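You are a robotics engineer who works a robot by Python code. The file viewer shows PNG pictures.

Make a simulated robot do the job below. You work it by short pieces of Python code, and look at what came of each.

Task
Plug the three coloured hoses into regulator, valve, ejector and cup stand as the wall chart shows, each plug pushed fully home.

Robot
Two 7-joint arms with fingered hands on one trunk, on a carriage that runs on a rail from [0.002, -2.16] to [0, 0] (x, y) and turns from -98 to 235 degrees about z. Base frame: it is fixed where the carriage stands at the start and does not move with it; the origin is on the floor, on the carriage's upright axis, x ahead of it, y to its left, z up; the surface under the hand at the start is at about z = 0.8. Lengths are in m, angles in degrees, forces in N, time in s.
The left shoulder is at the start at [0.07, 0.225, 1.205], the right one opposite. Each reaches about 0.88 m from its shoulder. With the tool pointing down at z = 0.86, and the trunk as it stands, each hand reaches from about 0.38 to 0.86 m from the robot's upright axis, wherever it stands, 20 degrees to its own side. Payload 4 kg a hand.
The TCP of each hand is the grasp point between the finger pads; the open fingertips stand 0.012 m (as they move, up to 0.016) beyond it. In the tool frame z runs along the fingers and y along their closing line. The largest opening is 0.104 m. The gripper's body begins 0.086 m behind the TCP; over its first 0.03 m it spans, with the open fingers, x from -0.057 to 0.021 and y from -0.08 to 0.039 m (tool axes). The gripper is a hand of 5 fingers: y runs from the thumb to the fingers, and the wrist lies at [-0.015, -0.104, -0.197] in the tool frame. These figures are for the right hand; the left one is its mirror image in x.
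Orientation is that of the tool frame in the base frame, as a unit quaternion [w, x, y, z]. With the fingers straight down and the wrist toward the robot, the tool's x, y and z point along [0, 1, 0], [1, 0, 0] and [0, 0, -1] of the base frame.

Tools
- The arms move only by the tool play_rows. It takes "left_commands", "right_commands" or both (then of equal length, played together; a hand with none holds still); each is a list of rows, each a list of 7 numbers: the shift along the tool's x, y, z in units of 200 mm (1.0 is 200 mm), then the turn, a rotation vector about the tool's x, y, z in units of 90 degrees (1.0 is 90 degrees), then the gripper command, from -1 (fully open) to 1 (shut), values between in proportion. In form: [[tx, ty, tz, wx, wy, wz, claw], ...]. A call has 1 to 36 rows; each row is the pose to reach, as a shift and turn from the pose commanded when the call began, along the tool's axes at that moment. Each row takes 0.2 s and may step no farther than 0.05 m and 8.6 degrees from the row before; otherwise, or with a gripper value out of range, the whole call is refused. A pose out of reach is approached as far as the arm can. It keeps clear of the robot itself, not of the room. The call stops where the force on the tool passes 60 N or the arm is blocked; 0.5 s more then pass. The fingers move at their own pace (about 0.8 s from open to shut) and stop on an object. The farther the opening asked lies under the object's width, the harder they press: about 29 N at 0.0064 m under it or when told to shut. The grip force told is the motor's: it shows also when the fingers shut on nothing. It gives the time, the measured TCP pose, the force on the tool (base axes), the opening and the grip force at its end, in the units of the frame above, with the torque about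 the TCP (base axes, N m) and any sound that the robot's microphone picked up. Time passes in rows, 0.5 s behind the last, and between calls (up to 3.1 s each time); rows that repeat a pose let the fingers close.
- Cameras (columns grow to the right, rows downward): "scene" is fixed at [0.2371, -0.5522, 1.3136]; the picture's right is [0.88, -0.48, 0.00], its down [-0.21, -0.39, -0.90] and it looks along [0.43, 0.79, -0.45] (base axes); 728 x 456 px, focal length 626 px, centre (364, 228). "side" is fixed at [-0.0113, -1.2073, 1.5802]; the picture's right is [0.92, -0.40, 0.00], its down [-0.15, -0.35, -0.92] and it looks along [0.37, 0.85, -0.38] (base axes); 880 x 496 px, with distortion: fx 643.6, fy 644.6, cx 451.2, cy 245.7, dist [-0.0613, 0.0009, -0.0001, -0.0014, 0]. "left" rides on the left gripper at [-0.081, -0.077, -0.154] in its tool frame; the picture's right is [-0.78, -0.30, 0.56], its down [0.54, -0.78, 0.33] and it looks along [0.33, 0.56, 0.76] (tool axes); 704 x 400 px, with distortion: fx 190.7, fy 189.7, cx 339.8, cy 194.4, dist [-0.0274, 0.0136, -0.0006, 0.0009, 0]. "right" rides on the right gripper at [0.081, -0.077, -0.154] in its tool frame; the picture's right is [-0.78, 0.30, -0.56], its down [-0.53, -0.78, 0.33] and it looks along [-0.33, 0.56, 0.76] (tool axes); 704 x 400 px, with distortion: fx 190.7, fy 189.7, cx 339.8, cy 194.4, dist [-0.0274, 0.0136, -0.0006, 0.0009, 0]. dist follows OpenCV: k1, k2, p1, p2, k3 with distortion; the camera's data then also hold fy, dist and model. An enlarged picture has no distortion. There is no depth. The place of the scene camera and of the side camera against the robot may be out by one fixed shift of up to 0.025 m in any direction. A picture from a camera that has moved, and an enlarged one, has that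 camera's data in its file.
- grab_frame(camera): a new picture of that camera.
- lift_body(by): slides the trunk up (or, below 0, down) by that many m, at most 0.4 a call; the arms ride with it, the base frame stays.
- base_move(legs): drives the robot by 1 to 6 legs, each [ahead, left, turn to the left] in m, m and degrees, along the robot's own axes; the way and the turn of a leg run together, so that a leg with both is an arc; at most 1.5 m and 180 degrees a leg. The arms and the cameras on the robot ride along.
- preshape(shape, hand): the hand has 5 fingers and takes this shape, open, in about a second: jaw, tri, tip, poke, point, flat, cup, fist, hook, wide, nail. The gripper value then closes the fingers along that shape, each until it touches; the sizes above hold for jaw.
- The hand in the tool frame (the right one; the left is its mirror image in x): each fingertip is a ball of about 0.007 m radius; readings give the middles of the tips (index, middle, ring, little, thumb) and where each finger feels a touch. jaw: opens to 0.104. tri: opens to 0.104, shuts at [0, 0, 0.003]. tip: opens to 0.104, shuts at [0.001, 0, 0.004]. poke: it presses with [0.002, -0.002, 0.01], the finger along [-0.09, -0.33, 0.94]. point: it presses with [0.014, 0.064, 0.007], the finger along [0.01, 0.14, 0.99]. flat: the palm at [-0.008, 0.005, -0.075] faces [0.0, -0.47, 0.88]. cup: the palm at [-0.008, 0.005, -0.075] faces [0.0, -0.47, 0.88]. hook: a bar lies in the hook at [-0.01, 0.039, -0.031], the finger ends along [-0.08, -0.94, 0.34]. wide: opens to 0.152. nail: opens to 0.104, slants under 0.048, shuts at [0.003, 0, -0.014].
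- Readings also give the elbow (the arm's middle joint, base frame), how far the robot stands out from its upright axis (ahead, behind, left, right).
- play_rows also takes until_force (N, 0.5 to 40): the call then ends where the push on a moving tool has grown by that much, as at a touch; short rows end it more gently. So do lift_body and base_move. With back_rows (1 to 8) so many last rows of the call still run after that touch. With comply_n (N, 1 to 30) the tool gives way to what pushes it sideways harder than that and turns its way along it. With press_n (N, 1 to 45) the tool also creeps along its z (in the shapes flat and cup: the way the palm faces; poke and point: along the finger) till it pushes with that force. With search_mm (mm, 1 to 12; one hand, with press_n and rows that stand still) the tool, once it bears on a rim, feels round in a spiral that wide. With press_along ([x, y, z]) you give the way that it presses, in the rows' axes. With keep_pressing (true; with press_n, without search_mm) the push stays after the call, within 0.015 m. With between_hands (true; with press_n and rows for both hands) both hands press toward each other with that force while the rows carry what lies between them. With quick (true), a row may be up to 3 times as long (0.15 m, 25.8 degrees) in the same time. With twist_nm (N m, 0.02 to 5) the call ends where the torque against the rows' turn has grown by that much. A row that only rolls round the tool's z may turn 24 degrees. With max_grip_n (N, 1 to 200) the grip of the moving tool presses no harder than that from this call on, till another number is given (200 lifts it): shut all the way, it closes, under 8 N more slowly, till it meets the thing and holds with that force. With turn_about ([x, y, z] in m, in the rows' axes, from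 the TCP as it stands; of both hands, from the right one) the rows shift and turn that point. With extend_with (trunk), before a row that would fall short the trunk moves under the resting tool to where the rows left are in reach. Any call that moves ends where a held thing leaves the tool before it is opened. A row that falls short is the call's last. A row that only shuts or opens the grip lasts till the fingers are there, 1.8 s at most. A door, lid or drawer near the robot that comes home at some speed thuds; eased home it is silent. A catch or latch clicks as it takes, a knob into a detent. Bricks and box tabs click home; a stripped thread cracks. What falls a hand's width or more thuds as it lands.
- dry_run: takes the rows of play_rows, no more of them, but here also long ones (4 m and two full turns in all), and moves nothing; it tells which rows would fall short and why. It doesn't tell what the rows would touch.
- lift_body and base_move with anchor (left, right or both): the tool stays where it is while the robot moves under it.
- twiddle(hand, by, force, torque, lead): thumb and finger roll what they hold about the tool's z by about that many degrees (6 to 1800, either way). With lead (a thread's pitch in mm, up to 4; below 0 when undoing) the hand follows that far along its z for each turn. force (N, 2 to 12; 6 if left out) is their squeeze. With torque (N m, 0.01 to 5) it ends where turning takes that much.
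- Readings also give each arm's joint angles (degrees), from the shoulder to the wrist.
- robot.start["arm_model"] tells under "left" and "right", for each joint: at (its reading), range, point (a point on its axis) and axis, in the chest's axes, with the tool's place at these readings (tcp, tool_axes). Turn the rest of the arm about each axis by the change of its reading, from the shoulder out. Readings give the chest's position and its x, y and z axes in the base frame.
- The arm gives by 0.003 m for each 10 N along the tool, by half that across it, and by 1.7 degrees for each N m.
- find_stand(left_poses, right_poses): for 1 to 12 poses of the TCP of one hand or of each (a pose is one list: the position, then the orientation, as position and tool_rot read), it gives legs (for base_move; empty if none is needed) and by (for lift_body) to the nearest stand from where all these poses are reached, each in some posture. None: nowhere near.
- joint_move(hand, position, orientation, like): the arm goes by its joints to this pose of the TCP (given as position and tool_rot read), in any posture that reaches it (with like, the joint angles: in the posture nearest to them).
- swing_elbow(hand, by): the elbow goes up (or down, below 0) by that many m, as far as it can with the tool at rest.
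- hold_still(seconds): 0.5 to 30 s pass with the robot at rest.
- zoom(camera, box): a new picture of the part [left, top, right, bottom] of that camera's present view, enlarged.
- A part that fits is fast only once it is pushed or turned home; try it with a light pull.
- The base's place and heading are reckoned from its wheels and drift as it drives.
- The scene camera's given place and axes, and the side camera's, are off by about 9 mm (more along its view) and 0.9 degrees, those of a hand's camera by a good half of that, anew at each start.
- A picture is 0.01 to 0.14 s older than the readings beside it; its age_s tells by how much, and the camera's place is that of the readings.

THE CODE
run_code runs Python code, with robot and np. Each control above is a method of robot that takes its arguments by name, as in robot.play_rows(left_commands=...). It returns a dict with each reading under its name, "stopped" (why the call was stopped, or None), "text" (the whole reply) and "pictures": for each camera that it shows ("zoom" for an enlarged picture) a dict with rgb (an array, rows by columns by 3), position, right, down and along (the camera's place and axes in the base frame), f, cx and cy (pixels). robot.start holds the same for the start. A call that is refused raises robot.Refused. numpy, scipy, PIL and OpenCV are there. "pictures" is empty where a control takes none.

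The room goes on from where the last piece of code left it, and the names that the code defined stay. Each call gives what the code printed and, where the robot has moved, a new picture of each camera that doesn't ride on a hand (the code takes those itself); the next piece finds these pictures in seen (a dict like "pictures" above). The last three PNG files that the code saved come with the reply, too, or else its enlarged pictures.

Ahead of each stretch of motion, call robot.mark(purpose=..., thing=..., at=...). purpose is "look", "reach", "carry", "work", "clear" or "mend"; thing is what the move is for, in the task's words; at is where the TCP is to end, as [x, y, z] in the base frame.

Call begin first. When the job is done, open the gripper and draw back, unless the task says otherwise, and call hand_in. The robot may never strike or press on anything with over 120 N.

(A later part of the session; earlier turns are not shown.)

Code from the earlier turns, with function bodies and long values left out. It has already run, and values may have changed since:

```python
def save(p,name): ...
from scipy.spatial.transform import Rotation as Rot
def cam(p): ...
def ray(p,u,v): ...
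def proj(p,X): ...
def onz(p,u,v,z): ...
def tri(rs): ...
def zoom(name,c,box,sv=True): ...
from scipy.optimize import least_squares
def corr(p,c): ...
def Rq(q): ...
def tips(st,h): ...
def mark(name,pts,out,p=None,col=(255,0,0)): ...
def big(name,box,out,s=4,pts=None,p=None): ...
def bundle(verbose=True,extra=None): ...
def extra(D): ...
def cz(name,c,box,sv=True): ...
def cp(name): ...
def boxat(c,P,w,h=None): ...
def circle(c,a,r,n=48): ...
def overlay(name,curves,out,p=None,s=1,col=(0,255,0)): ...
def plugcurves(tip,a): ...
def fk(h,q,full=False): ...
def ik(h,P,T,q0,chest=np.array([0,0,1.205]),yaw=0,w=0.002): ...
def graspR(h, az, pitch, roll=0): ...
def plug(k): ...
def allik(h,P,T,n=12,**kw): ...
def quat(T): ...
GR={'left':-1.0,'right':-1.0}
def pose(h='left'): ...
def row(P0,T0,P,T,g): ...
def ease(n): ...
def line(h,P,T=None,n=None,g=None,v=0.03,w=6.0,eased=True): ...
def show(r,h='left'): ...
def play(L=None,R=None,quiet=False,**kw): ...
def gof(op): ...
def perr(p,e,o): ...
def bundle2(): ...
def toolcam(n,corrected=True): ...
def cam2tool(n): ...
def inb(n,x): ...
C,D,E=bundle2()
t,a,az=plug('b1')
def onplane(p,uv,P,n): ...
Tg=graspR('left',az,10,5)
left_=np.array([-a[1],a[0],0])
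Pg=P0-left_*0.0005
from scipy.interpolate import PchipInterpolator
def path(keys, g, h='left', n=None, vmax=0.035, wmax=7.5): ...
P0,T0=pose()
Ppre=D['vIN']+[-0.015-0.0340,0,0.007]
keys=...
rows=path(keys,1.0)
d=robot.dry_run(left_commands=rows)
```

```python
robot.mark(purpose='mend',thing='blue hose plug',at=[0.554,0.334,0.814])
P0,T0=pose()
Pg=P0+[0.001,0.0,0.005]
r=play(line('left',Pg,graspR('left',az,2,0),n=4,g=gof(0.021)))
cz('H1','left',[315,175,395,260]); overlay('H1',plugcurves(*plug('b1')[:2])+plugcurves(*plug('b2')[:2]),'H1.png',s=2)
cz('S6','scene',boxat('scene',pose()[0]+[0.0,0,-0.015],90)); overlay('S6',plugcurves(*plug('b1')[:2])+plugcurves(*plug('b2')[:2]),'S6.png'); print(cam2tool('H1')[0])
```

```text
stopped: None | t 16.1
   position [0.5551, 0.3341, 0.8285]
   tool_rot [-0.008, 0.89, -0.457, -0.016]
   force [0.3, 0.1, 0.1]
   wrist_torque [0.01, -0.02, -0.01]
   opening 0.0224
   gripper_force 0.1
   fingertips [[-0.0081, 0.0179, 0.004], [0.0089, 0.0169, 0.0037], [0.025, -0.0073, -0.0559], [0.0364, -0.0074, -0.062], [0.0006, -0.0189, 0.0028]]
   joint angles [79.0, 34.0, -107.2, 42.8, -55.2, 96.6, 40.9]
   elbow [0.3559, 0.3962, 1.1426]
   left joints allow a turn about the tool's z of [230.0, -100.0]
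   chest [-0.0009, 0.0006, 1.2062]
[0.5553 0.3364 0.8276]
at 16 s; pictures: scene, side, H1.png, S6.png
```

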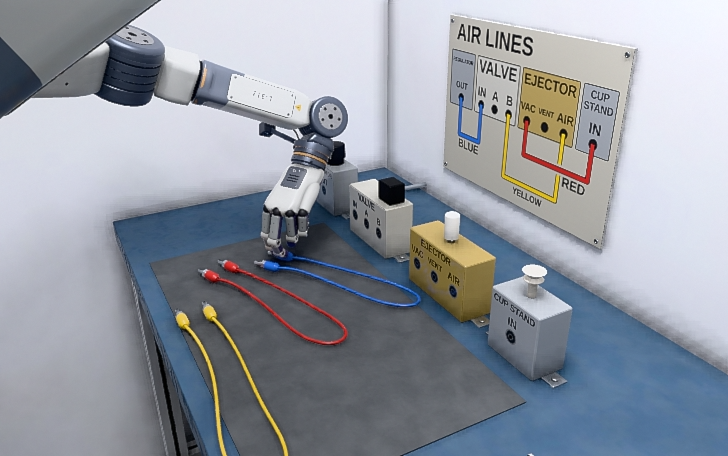

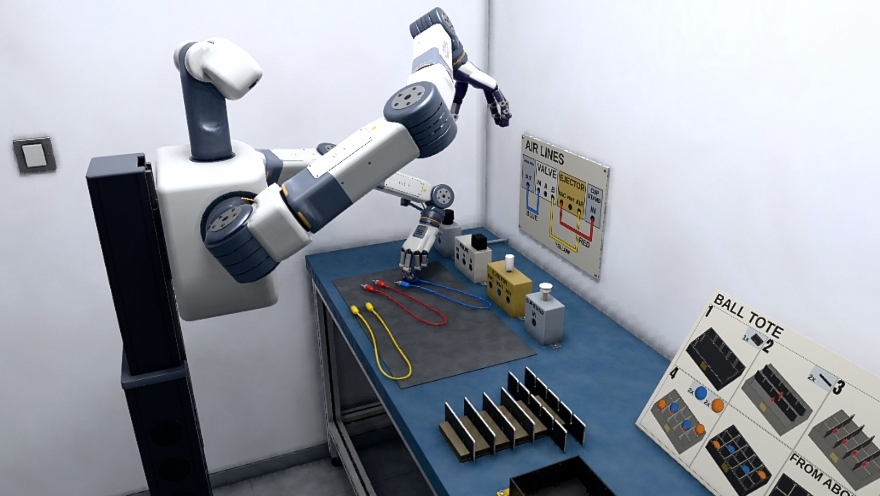

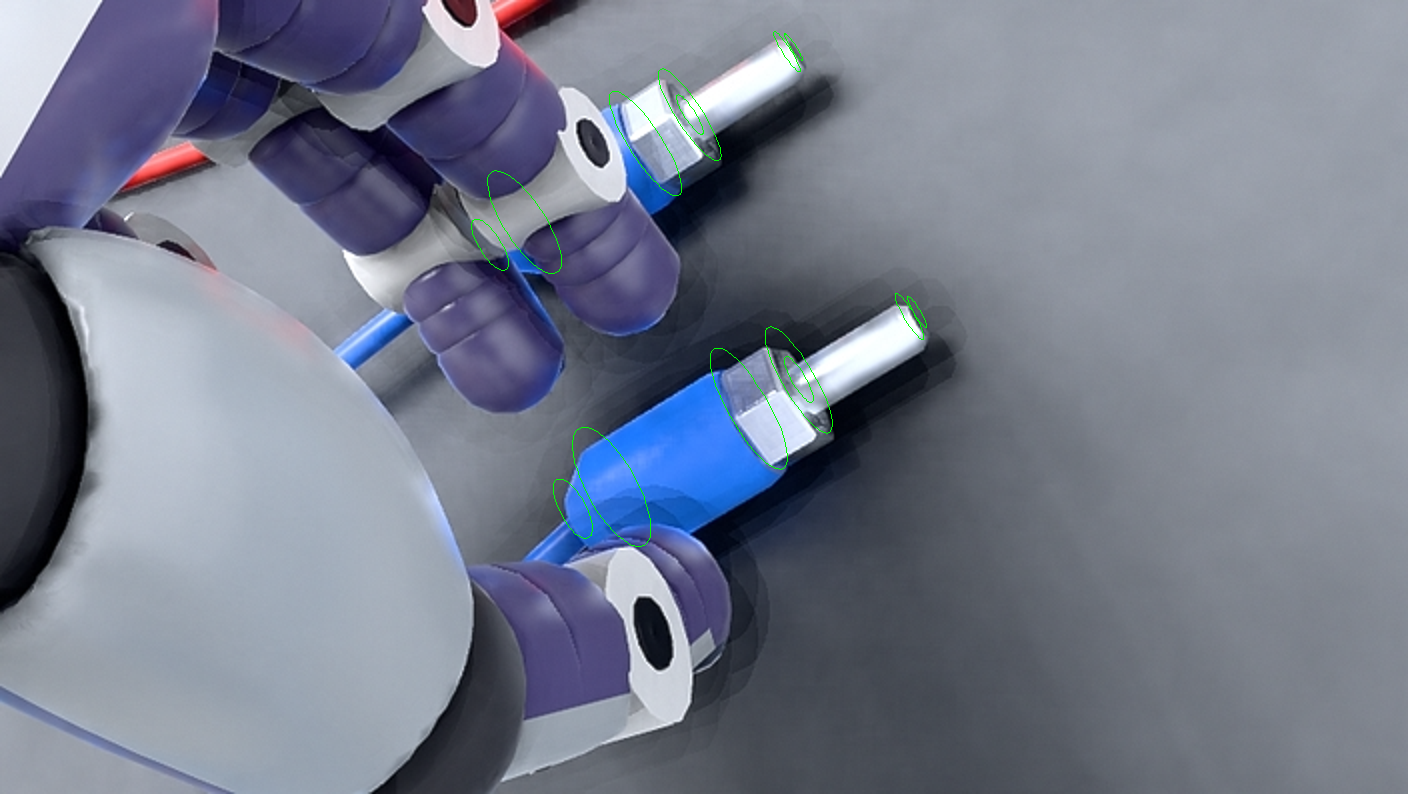

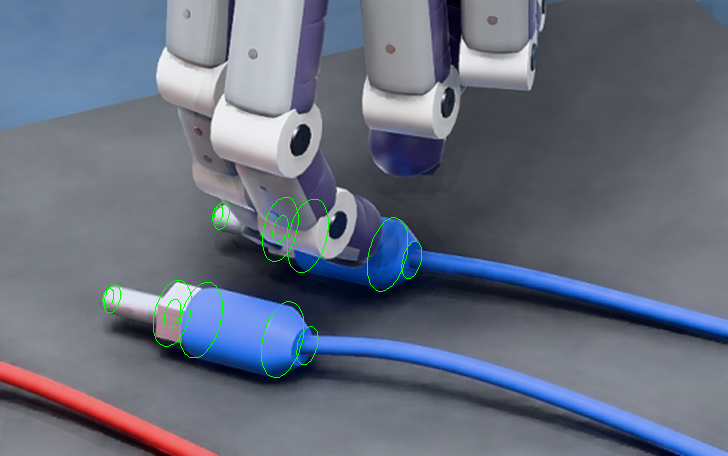

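```python
def bestpose(n):
    Pc,Tc=cam2tool(n); P,T=pose(); return (Pc+P)/2, Tc@Rot.from_rotvec(Rot.from_matrix(Tc.T@T).as_rotvec()/2).as_matrix()
def handcam(n,P,T):
    q=toolcam(n); q['position']=P+T@q['position']
    for k in('right','down','along'): q[k]=T@q[k]
    return q
ZAX=0.8091
Pb,Tb=bestpose('H1'); hc=handcam('H1',Pb,Tb)
tp=onz(hc,915/2,323/2,ZAX); rp=onz(hc,577/2,521/2,ZAX); a=(tp-rp); print(np.linalg.norm(a)); a/=np.linalg.norm(a); az=np.degrees(np.arctan2(a[1],a[0])); print(tp,az)
left_=np.array([-a[1],a[0],0])
G=tp-a*0.036-left_*0.0012; print('delta',G-Pb)
P0,T0=pose(); dT=graspR('left',az,2,0)@Tb.T
Pg=P0+(G-Pb); Pg[2]=P0[2]+(0.817-Pb[2]); Tg=dT@T0
Pm=Pg.copy(); Pm[2]=P0[2]-0.003
rows=[row(P0,T0,Pm,Tg,GR['left']),row(P0,T0,(Pm+Pg)/2,Tg,GR['left']),row(P0,T0,Pg,Tg,GR['left'])]
for i in range(1,8): rows.append(row(P0,T0,Pg-[0,0,0.001*i],Tg,GR['left']))
r=play(rows,until_force=4.0)
cz('H1','left',[315,175,395,260]); overlay('H1',plugcurves(tp,a)+plugcurves(*plug('b2')[:2]),'H1.png',s=2); print(cam2tool('H1')[0])
```

```text
0.04829594082506354
[0.5339 0.3623 0.8091] 126.4974605734334
delta [ 0.0011 -0.0012 -0.0189]
stopped: stopped in row 10 (left hand): the force on the tool changed by as much as was asked; the commanded pose now lies on the row's line, as far along as the tool got | t 18.6
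   position [0.5571, 0.3338, 0.8138]
   tool_rot [-0.007, 0.894, -0.448, -0.015]
   force [-0.2, 0.6, 1.9]
   wrist_torque [0.03, -0.01, -0.01]
   opening 0.0194
   gripper_force 0.2
   fingertips [[-0.009, 0.0173, 0.0047], [0.0083, 0.0184, 0.0041], [0.025, -0.0073, -0.0559], [0.0364, -0.0074, -0.062], [0.0004, -0.0191, 0.0043]]
   joint angles [77.2, 32.8, -106.9, 40.1, -55.0, 95.8, 40.2]
   elbow [0.3563, 0.3931, 1.135]
   left_touch [None, [0.012, 0.016, 0.0122], None, None, [-0.0041, -0.0223, 0.0133]]
   left joints allow a turn about the tool's z of [230.0, -100.0]
   stopped in row 10 (left hand) the force on the tool changed by as much as was asked; the commanded pose now lies on the row's line, as far along as the tool got
   chest [-0.0009, 0.0005, 1.2061]
[0.5557 0.3339 0.814 ]
at 19 s; pictures: scene, side, H1.png
```

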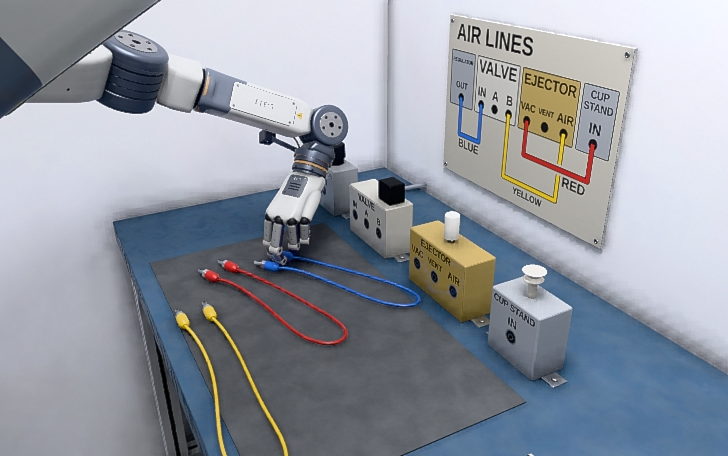

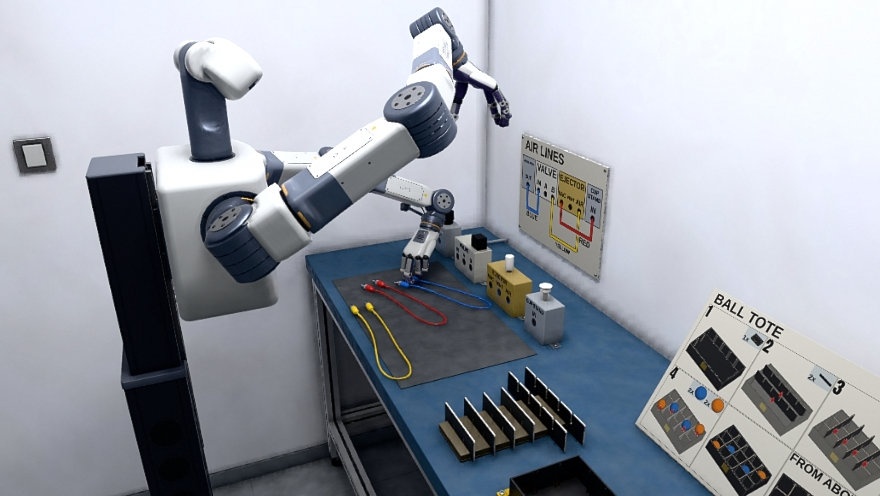

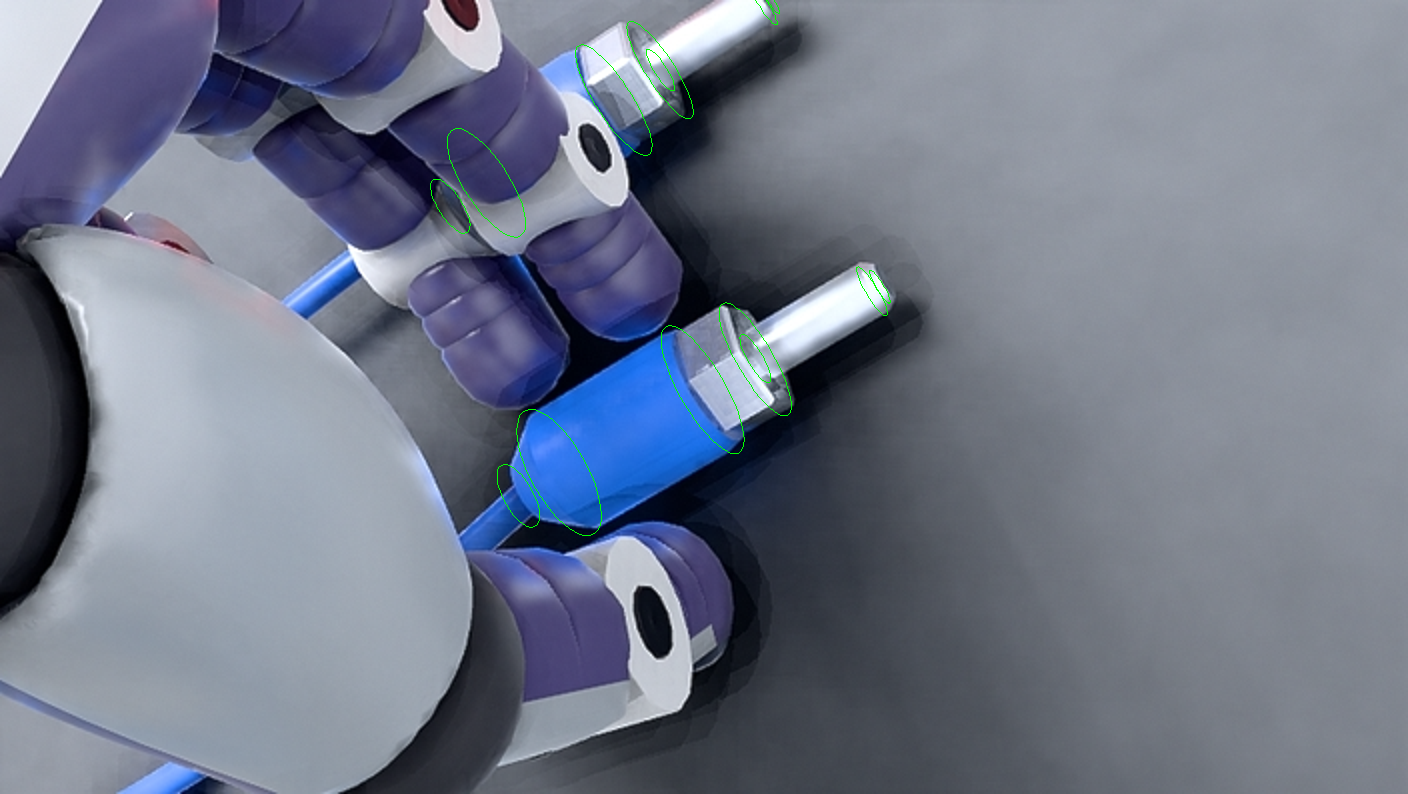

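```python
g=GR['left']
r=play([[0,0,0,0,0,0,g]]*1+[[0,0,0,0,0,0,1.0]]*3,press_n=5,max_grip_n=10)
cz('H1','left',[315,175,395,260]); overlay('H1',plugcurves(tp,a),'H1.png',s=2); print(cam2tool('H1')[0])
```

```text
stopped: None | t 20.4
   position [0.5569, 0.3333, 0.8134]
   tool_rot [-0.007, 0.894, -0.449, -0.014]
   force [0.4, -0.8, 3.3]
   wrist_torque [-0.03, 0.02, -0.01]
   opening 0.0086
   gripper_force 10.1
   fingertips [[-0.0077, 0.0111, 0.0039], [0.008, 0.0122, 0.0047], [0.025, -0.0073, -0.0614], [0.0367, -0.0066, -0.0669], [0.0008, -0.0118, 0.0033]]
   joint angles [77.1, 32.6, -106.9, 39.9, -55.0, 95.9, 40.0]
   elbow [0.3582, 0.3911, 1.1338]
   left_mean force [-1.27, -1.03, 4.53]
   left_touch [[-0.0074, 0.0068, 0.0052], [0.0061, 0.0091, 0.0053], None, None, [0.0003, -0.0065, 0.0033]]
   right_mean force [-0.07, 0.2, -0.05]
   left joints allow a turn about the tool's z of [230.0, -100.0]
   chest [-0.0011, 0.0001, 1.2062]
[0.5556 0.3335 0.8136]
at 20 s; pictures: scene, side, H1.png
```

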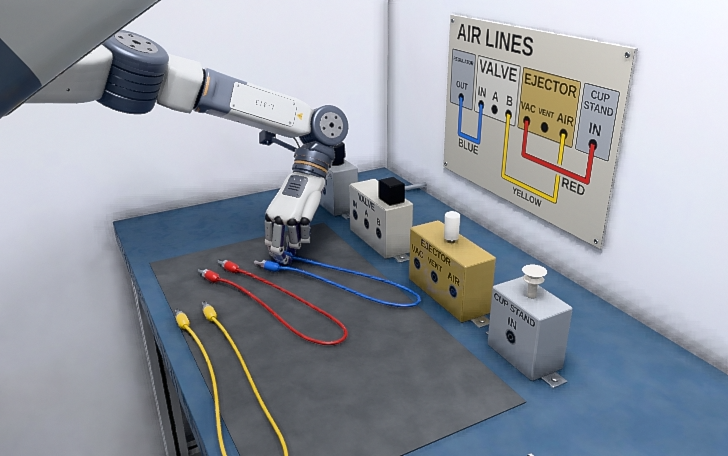

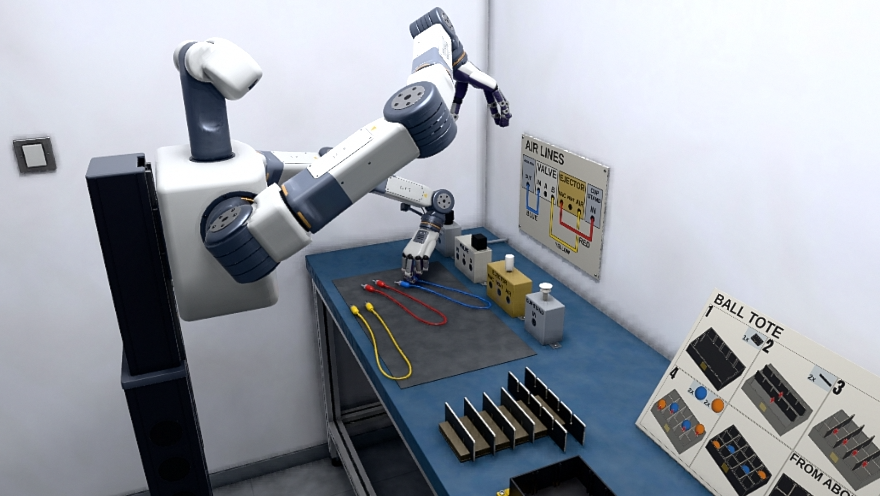

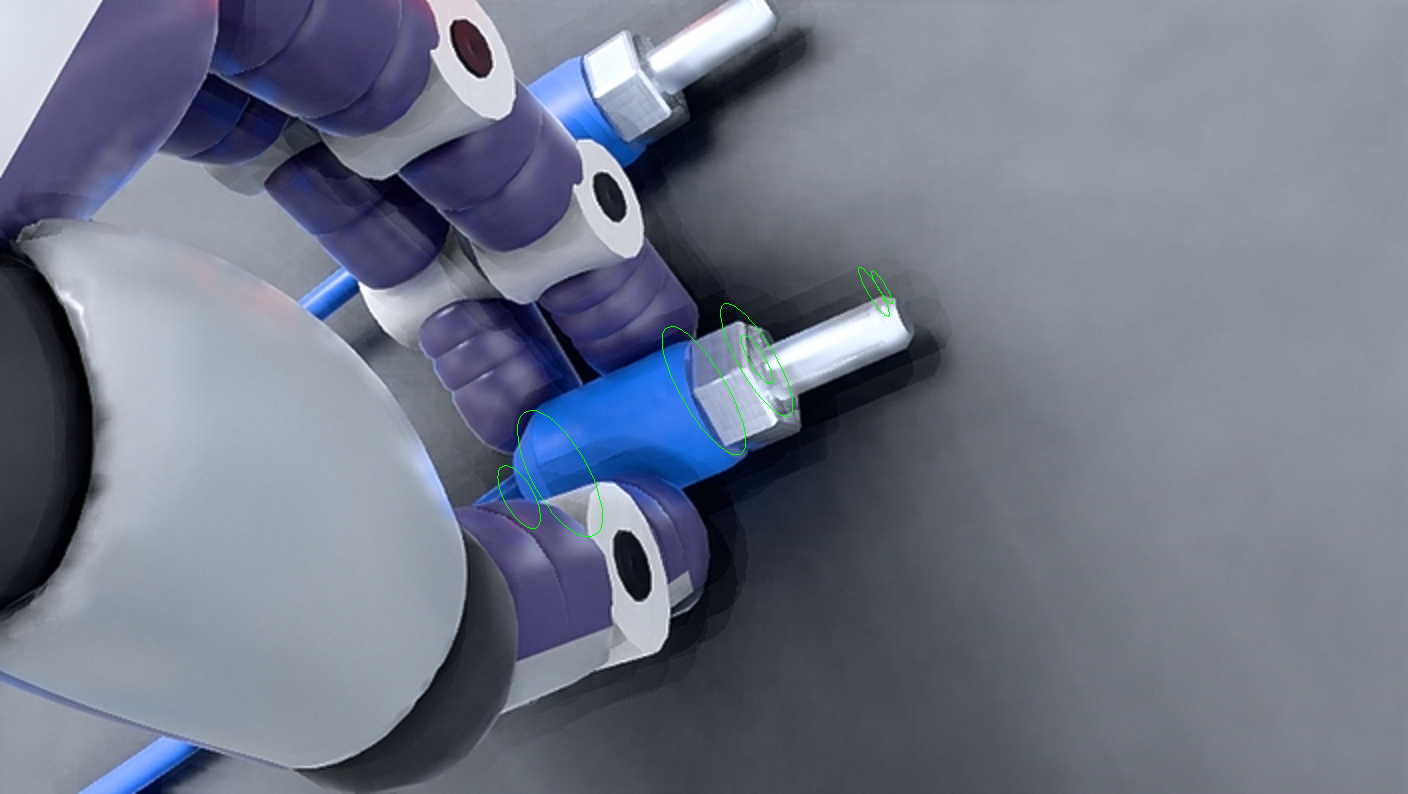

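```python
robot.mark(purpose='carry',thing='blue hose plug to valve IN',at=[float(v) for v in Ppre])
P0,T0=pose()
r=play([row(P0,T0,P0+[0,0,z],T0,1.0) for z in (0.005,0.013,0.022,0.03)])
cz('H2','left',[315,175,395,260]); overlay('H2',[],'H2.png',s=2); print(cam2tool('H2')[0])
cz('S6','scene',boxat('scene',pose()[0]+[0.0,0,-0.01],90))
```

```text
stopped: None | t 21.8
   position [0.5564, 0.3337, 0.843]
   tool_rot [-0.008, 0.894, -0.449, -0.014]
   force [0.4, 0.4, 0.2]
   wrist_torque [0.0, 0.01, -0.01]
   opening 0.0077
   gripper_force 7.1
   fingertips [[-0.0093, 0.0109, 0.0049], [0.008, 0.0118, 0.0041], [0.025, -0.0038, -0.0662], [0.0377, -0.0058, -0.0705], [-0.0003, -0.0129, 0.0028]]
   joint angles [80.3, 35.4, -106.5, 45.0, -55.2, 97.1, 43.1]
   elbow [0.3513, 0.4044, 1.1518]
   left_touch [[-0.0082, 0.0059, 0.0052], [0.0062, 0.0065, 0.0039], None, None, [-0.0013, -0.007, 0.004]]
   left joints allow a turn about the tool's z of [230.0, -100.0]
   chest [-0.0006, 0.0005, 1.2062]
[0.5545 0.3352 0.8418]
at 22 s; pictures: scene, side, H2.png, S6.png
```

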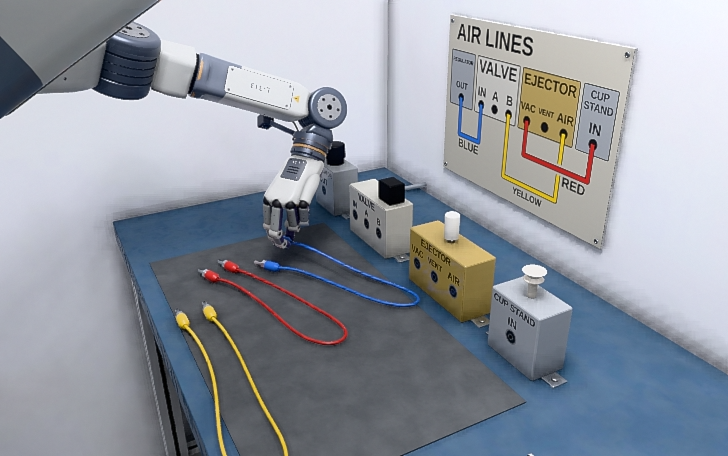

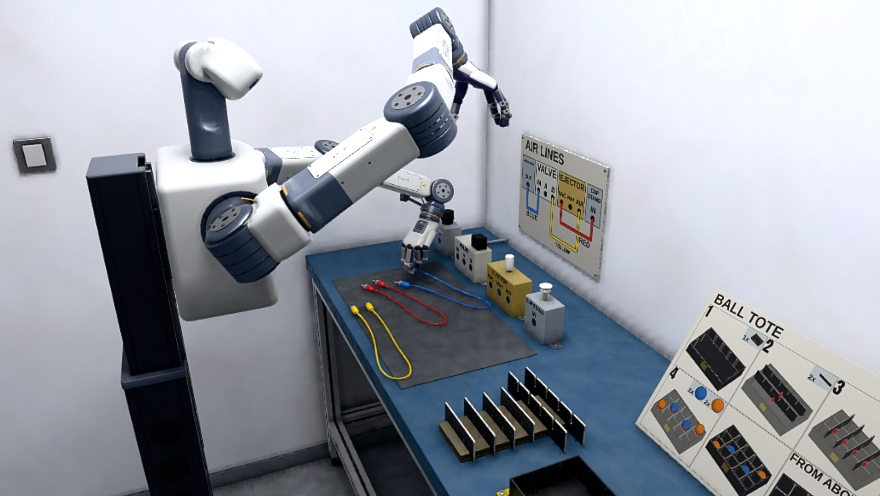

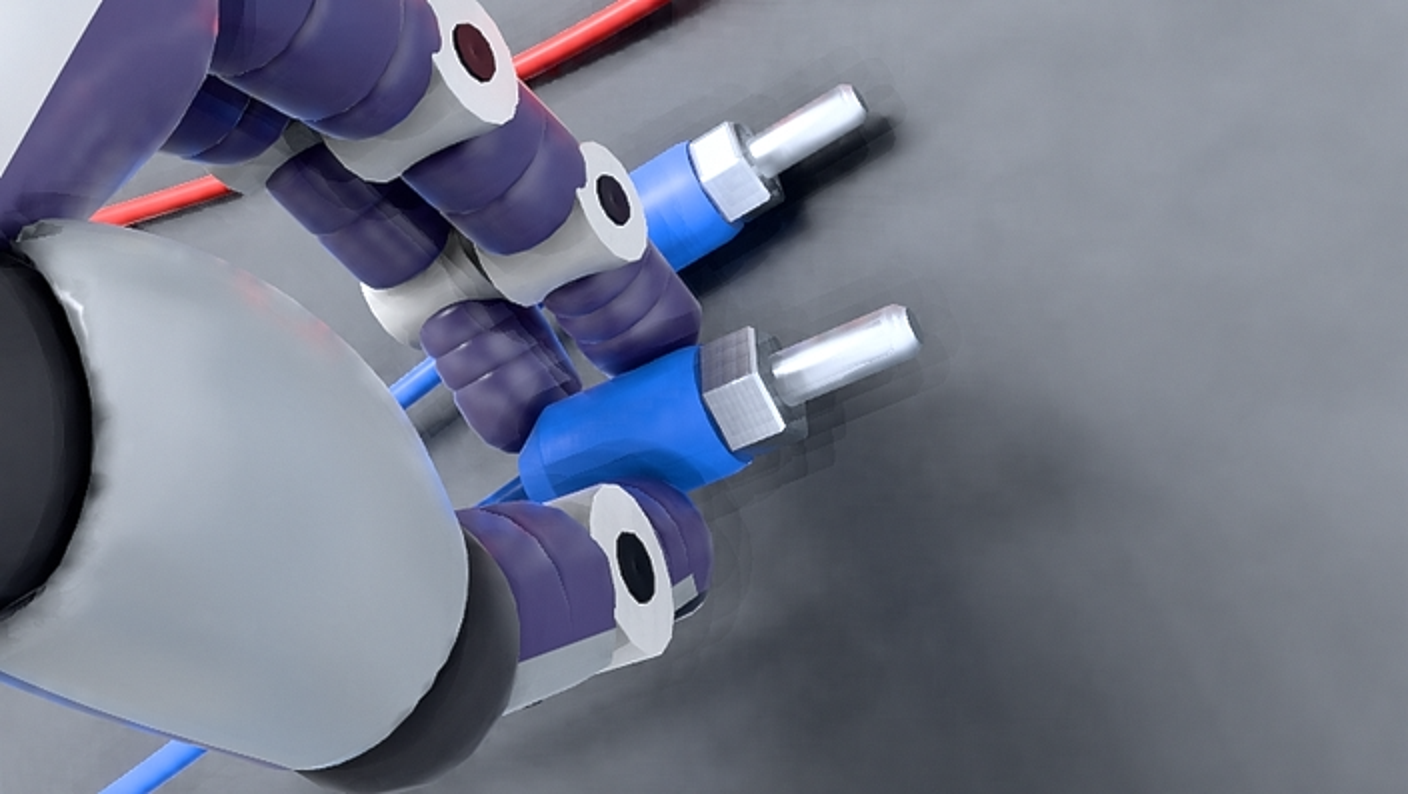

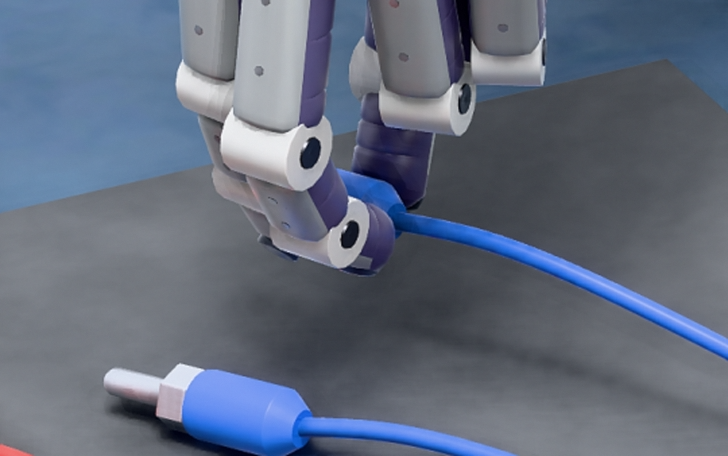

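```python
def path(keys,g,h='left',vmax=0.03,wmax=7.5,ramp=2.5):
    P0,T0=pose(h); ts=np.array([k[0] for k in keys],float); ts=ts/ts[-1]
    V=np.array([np.r_[k[1],k[2:5]] for k in keys],float); V[0,:3]=P0
    f=PchipInterpolator(ts,V); dR=Rot.from_matrix(T0@graspR(h,*V[0,3:]).T).as_rotvec()
    F=lambda s:(f(s)[:3],Rot.from_rotvec(dR*(1-s)).as_matrix()@graspR(h,*f(s)[3:]))
    u=np.linspace(0,1,201); Q=[F(s) for s in u]
    ds=[max(np.linalg.norm(Q[i+1][0]-Q[i][0])/vmax,np.degrees(Rot.from_matrix(Q[i][1].T@Q[i+1][1]).magnitude())/wmax,1e-6) for i in range(200)]
    L=np.r_[0,np.cumsum(ds)]
    for m in range(2,37):
        w=np.minimum(1,np.minimum(np.arange(1,m+1),np.arange(m,0,-1))/(ramp+0.5))
        if w.sum()>=L[-1]: break
    ss=np.interp(np.cumsum(w)/w.sum()*L[-1],L,u)
    return [row(P0,T0,*F(s),g(s) if callable(g) else g) for s in ss]
P0,T0=pose(); Ti=graspR('left',7,2,0)
Ppre=D['vIN']+[-0.014,0,0]-Ti@np.array([-0.036,-0.004,0.005])
keys=[(0,P0,az,2,0),(0.5,np.array([0.595,0.365,0.868]),62,2,0),(0.85,np.array([0.638,0.365,0.853]),17,2,0),(1,Ppre,7,2,0)]
rows=path(keys,1.0); print(len(rows)); d=robot.dry_run(left_commands=rows); print(d['text'])
def look(k,w=85):
    cz('H1','left',[325,170,405,255]); cz('S6','scene',boxat('scene',D[k]+[-0.018,0,0.004],w)); print('campose',cam2tool('H1')[0])
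if 'every row' in d['text']:
    r=play(rows); print(Ppre); look('vIN'); overlay('H1',[circle(D['vIN'],[1,0,0],0.0105)],'H1.png',s=2); overlay('S6',[],'S6.png',s=2)
```

```text
18
every row is in reach
left fingertips at the last pose, as now bent (base frame): [[0.662, 0.375, 0.839], [0.645, 0.374, 0.84], [0.628, 0.356, 0.909], [0.616, 0.352, 0.914], [0.656, 0.35, 0.841]]
stopped: None | t 25.7
   position [0.6543, 0.3617, 0.8434]
   tool_rot [0.013, -0.062, 0.998, 0.002]
   force [-0.8, 0.5, -0.5]
   wrist_torque [-0.03, 0.02, 0.03]
   opening 0.0075
   gripper_force 7.0
   fingertips [[-0.0082, 0.0116, 0.0043], [0.008, 0.0118, 0.0041], [0.025, -0.0038, -0.0662], [0.0377, -0.0058, -0.0705], [-0.0003, -0.0129, 0.0028]]
   joint angles [89.8, 25.8, -125.9, 56.6, -100.2, 82.5, -46.7]
   elbow [0.3855, 0.3583, 1.1893]
   left_touch [[-0.0089, 0.0056, 0.0058], [0.0052, 0.0073, 0.0042], None, None, [-0.001, -0.0079, 0.0041]]
   left joints allow a turn about the tool's z of [100.0, -30.0]
   chest [0.0001, -0.0007, 1.2024]
[0.6542 0.3635 0.8452]
campose [0.654  0.3627 0.8427]
at 26 s; pictures: scene, side, H1.png, S6.png
```

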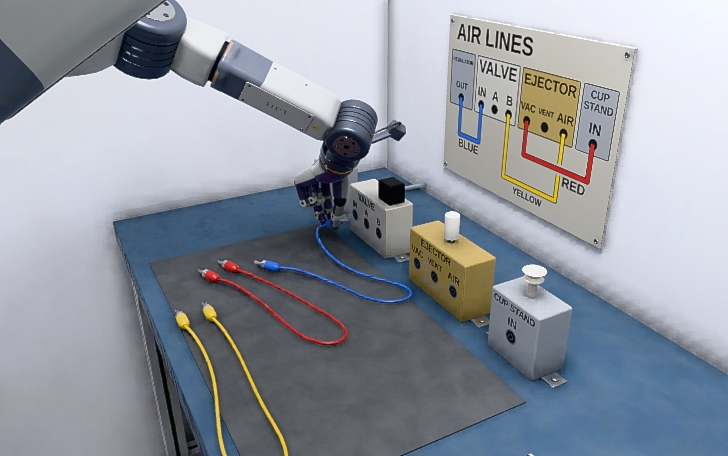

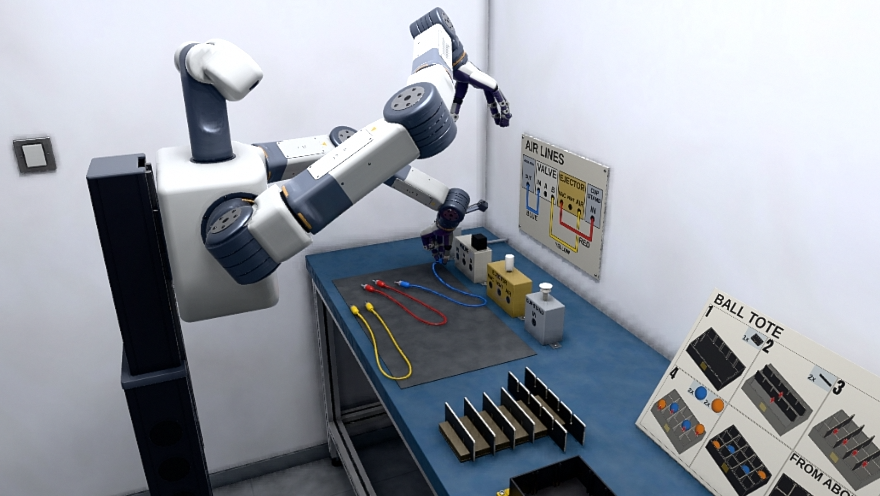

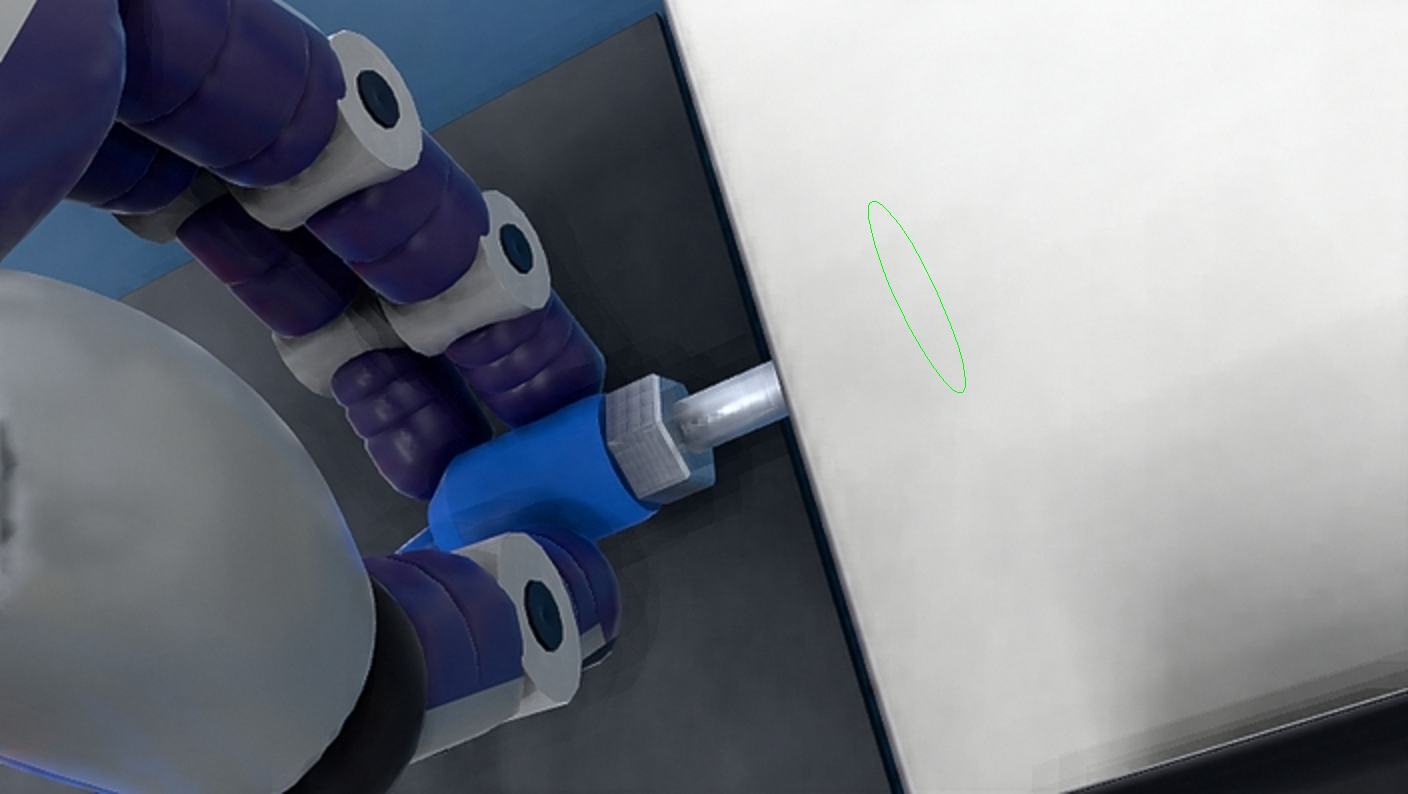

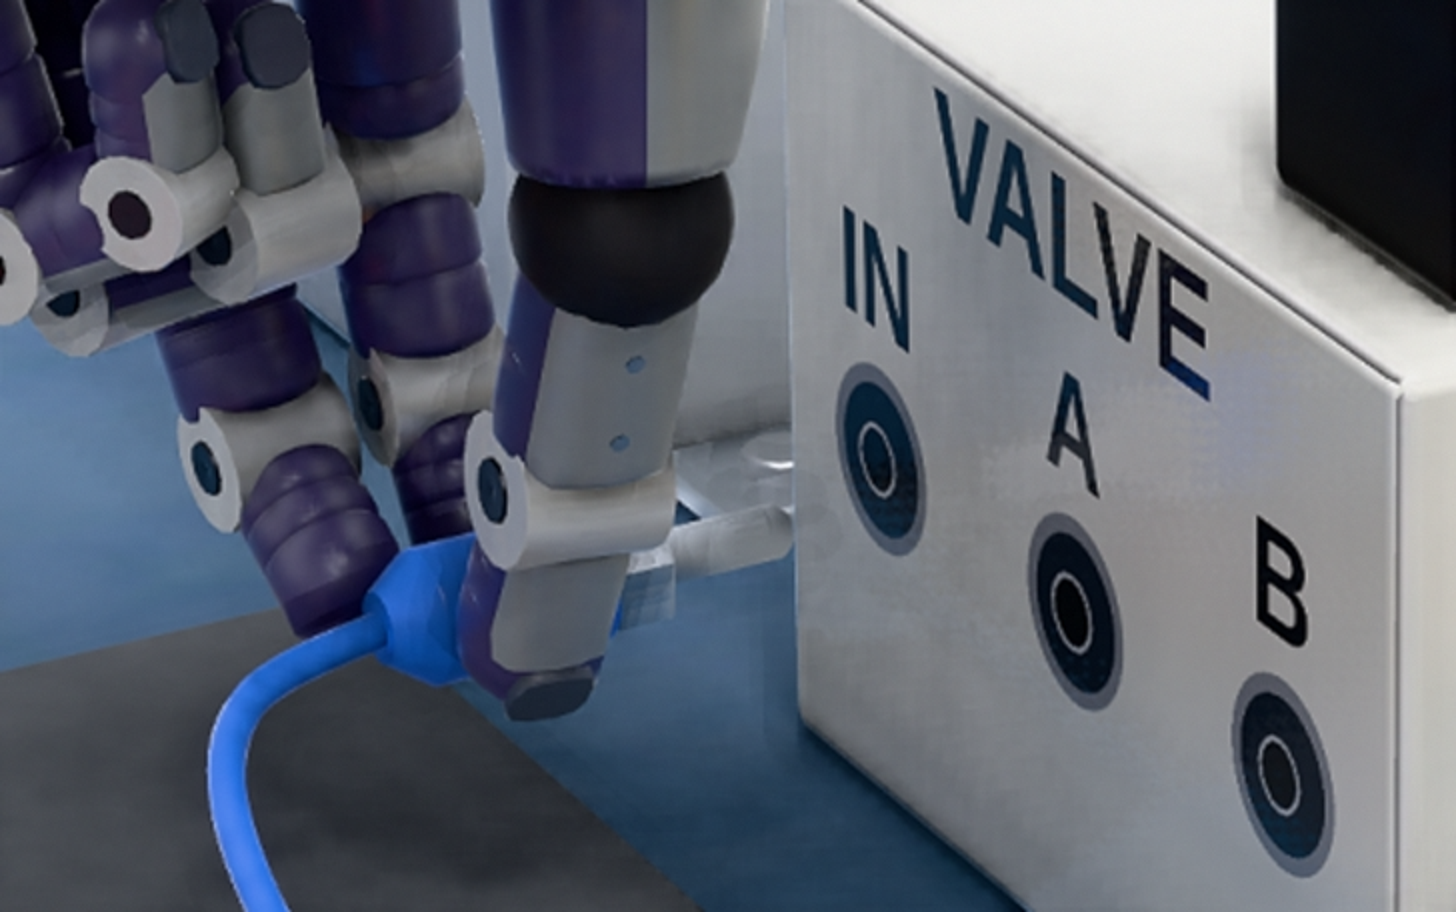

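```python
def linedist(o,d,P,a):
    n=np.cross(d,a); return (P-o)@n/np.linalg.norm(n)
def dirv(yaw,pit): return np.array([np.cos(pit)*np.cos(yaw),np.cos(pit)*np.sin(yaw),np.sin(pit)])
def fitplug(obs,tip0,a0,prior=None):
    # obs: (cam,uv,kind,val): kind 'e' silhouette edge of radius val ; 'c' axis point s=val from the tip
    def res(x):
        t=x[:3]; a=dirv(x[3],x[4]); r=[]
        for c,uv,k,val in obs:
            o,d=ray(c,*uv)
            if k=='e': r.append((abs(linedist(o,d,t,a))-val)/0.0002)
            else: r+=list(np.cross(t-a*val-o,d)/0.0004)
        if prior: r+=prior(t,a)
        return r
    s=least_squares(res,np.r_[tip0,np.arctan2(a0[1],a0[0]),0],x_scale=0.01)
    print('resid',np.round(s.fun,1)); return s.x[:3],dirv(s.x[3],s.x[4])
Pb,Tb=bestpose('H1'); h1=handcam('H1',Pb,Tb); h2=handcam('H2',Pb,Tb); sc=cp('S6')
H=lambda u,v:(u/2,v/2)
RB=0.0076
obs=[(h2,H(910,326),'c',0),(h1,H(770,364),'e',.003),(h1,H(785,415),'e',.003),(h1,H(690,397),'e',.003),(h1,H(705,449),'e',.003),
(h1,H(600,395),'e',RB),(h1,H(470,448),'e',RB),(h1,H(640,520),'e',RB),
(sc,H(783,530),'c',0),(sc,H(700,520),'e',.003),(sc,H(710,575),'e',.003),(sc,H(378,628),'c',0.049),(sc,H(440,540),'e',RB),(sc,H(455,684),'e',RB)]
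tp,a=fitplug(obs,Pb+[0.036,0,-0.005],[1,0,0]); print(tp,a,np.degrees(np.arctan2(a[1],a[0])),np.degrees(np.arcsin(a[2]))); print('tool',Tb.T@(tp-Pb),Tb.T@a)
print('port by scene',onplane(sc,H(881,459),D['vIN'],np.array([1.,0,0])),D['vIN'])
print('mat corner by hand',onz(h1,*H(657,13),0.801),D['matFL'])
PL=[(0,0.002),(0.001,0.003),(0.016,0.003),(0.023,RB),(0.043,RB),(0.049,0.004)]
edge=np.array([[0.7045,0.30,0.8925],[0.7045,0.386,0.8925]])
overlay('H1',plugcurves(tp,a)+[edge],'H1.png',p=h1,s=2); overlay('S6',plugcurves(tp,a)+[circle(D['vIN'],[1,0,0],0.0105),edge],'S6.png',s=2)
cz('R6','right',boxat('right',D['vIN']+[-0.018,0,0.004],70))
```

```text
resid [-0.1  2.6  1.2 -1.1 -1.  -0.1 -0.9 -2.1  0.6 -1.9 -0.4  0.2 -0.  -0.2 -0.1  0.1 -1.4 -2.6 -0.6  0.2]
[0.692  0.3624 0.8363] [ 0.9999 -0.0044  0.0125] -0.254396378769291 0.7146668653716968
tool [-0.0374 -0.0045  0.0077] [-0.9916 -0.1285  0.0146]
port by scene [0.7045 0.3635 0.8412] [0.7045 0.3639 0.8414]
mat corner by hand [0.6742 0.4409 0.801 ] [0.6748 0.44   0.8002]
at 26 s; pictures: H1.png, S6.png, R6.png
```

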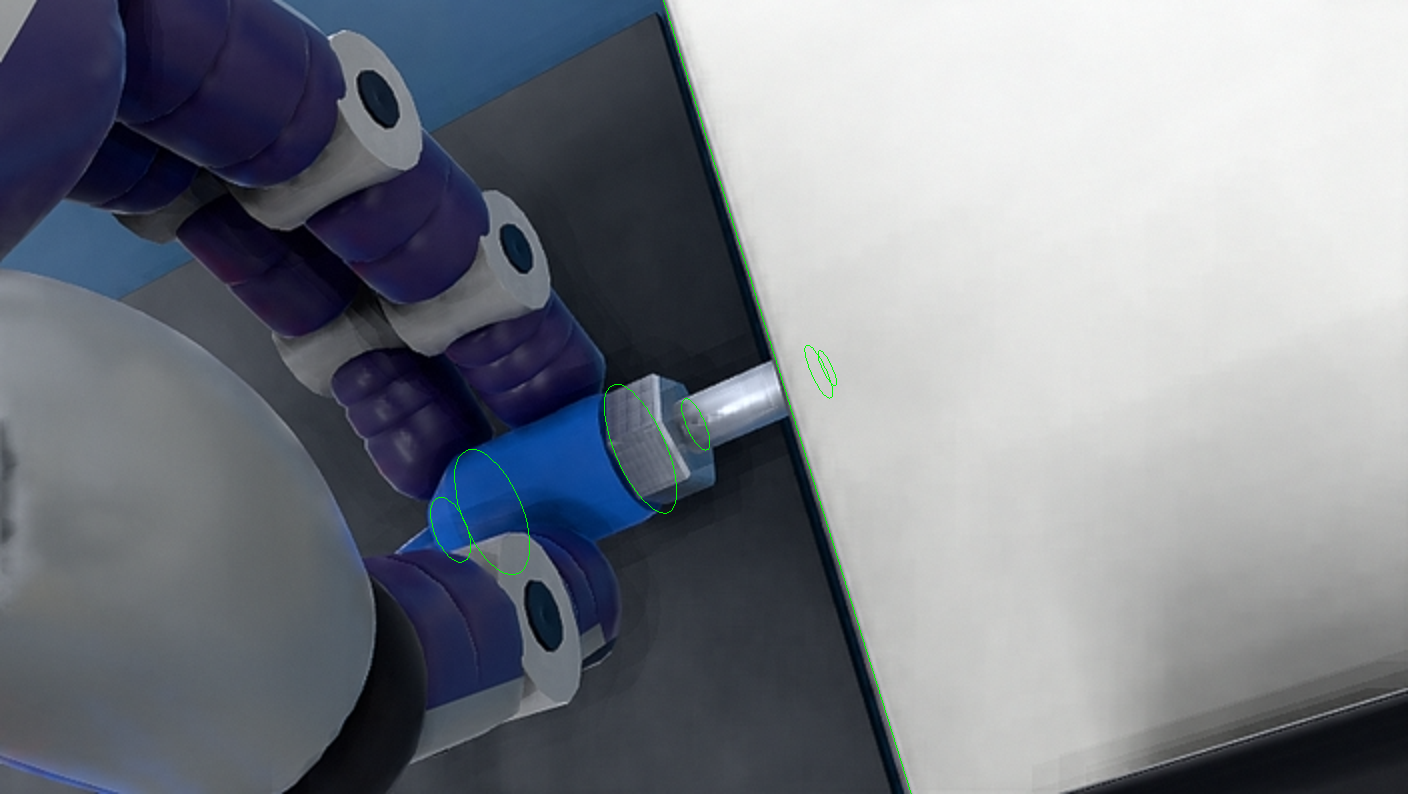

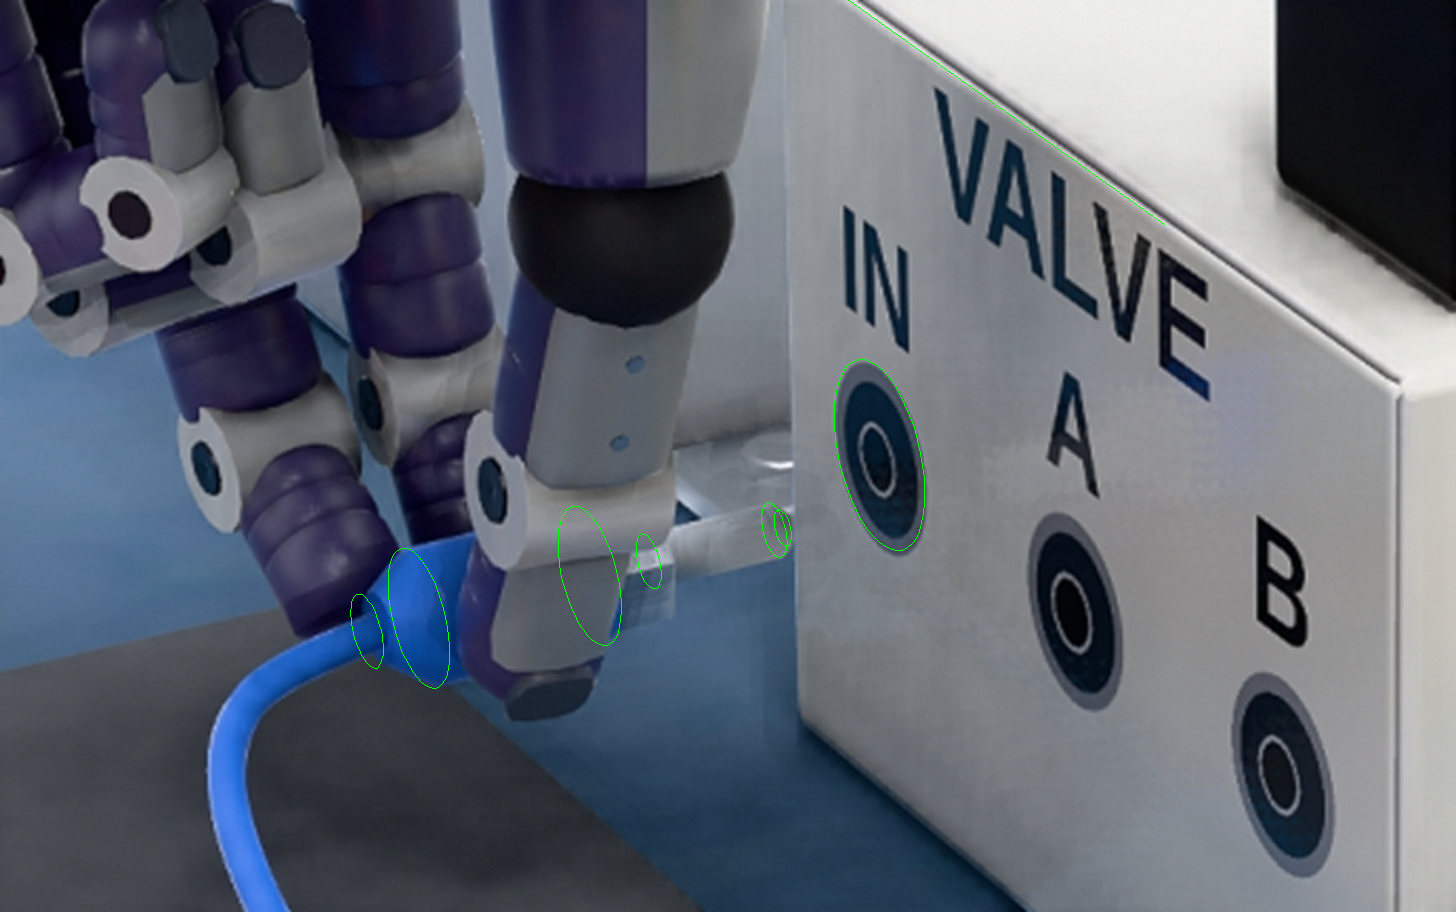

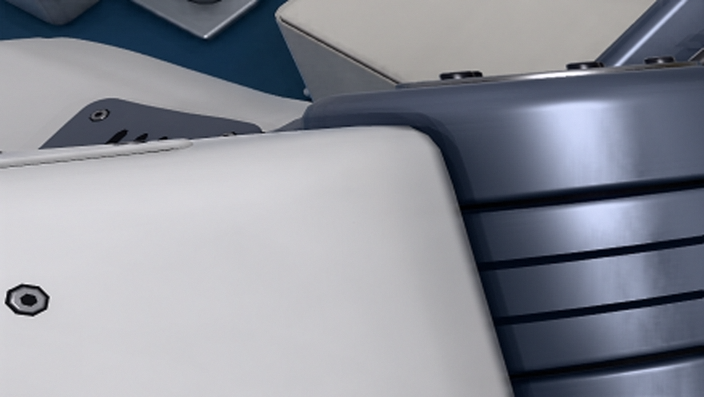

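```python
robot.mark(purpose='work',thing='blue hose plug into valve IN',at=[0.683,0.364,0.848])
P0,T0=pose(); dl=np.array([0.0095,0.0016,0.0047])
r=play([row(P0,T0,P0+dl*np.array(f),T0,1.0) for f in ([0.3,0.5,0.5],[0.7,0.9,0.9],[1,1,1])])
look('vIN'); tp2=tp+dl
overlay('S6',plugcurves(tp2,a)[:3]+[np.array([tp2,tp2+[0.003,0,0]])],'S6.png',s=2); overlay('H1',plugcurves(tp2,a)+[edge],'H1.png',p=handcam('H1',*bestpose('H1')),s=2)
```

```text
stopped: None | t 26.5
   position [0.6634, 0.3644, 0.8483]
   tool_rot [0.015, -0.063, 0.998, 0.002]
   force [-1.4, 0.2, -0.5]
   wrist_torque [0.02, 0.01, 0.01]
   opening 0.0075
   gripper_force 7.2
   fingertips [[-0.0082, 0.0116, 0.0043], [0.008, 0.0118, 0.0041], [0.025, -0.0038, -0.0662], [0.0377, -0.0058, -0.0705], [-0.0003, -0.0129, 0.0028]]
   joint angles [89.5, 24.6, -125.5, 53.2, -99.7, 82.7, -49.0]
   elbow [0.3845, 0.3559, 1.1907]
   left_touch [[-0.0089, 0.0067, 0.0051], [0.006, 0.0067, 0.0045], None, None, [-0.0004, -0.0081, 0.0041]]
   left joints allow a turn about the tool's z of [100.0, -30.0]
   chest [-0.0001, -0.0006, 1.2024]
campose [0.665  0.3651 0.8463]
at 27 s; pictures: scene, side, S6.png, H1.png
```

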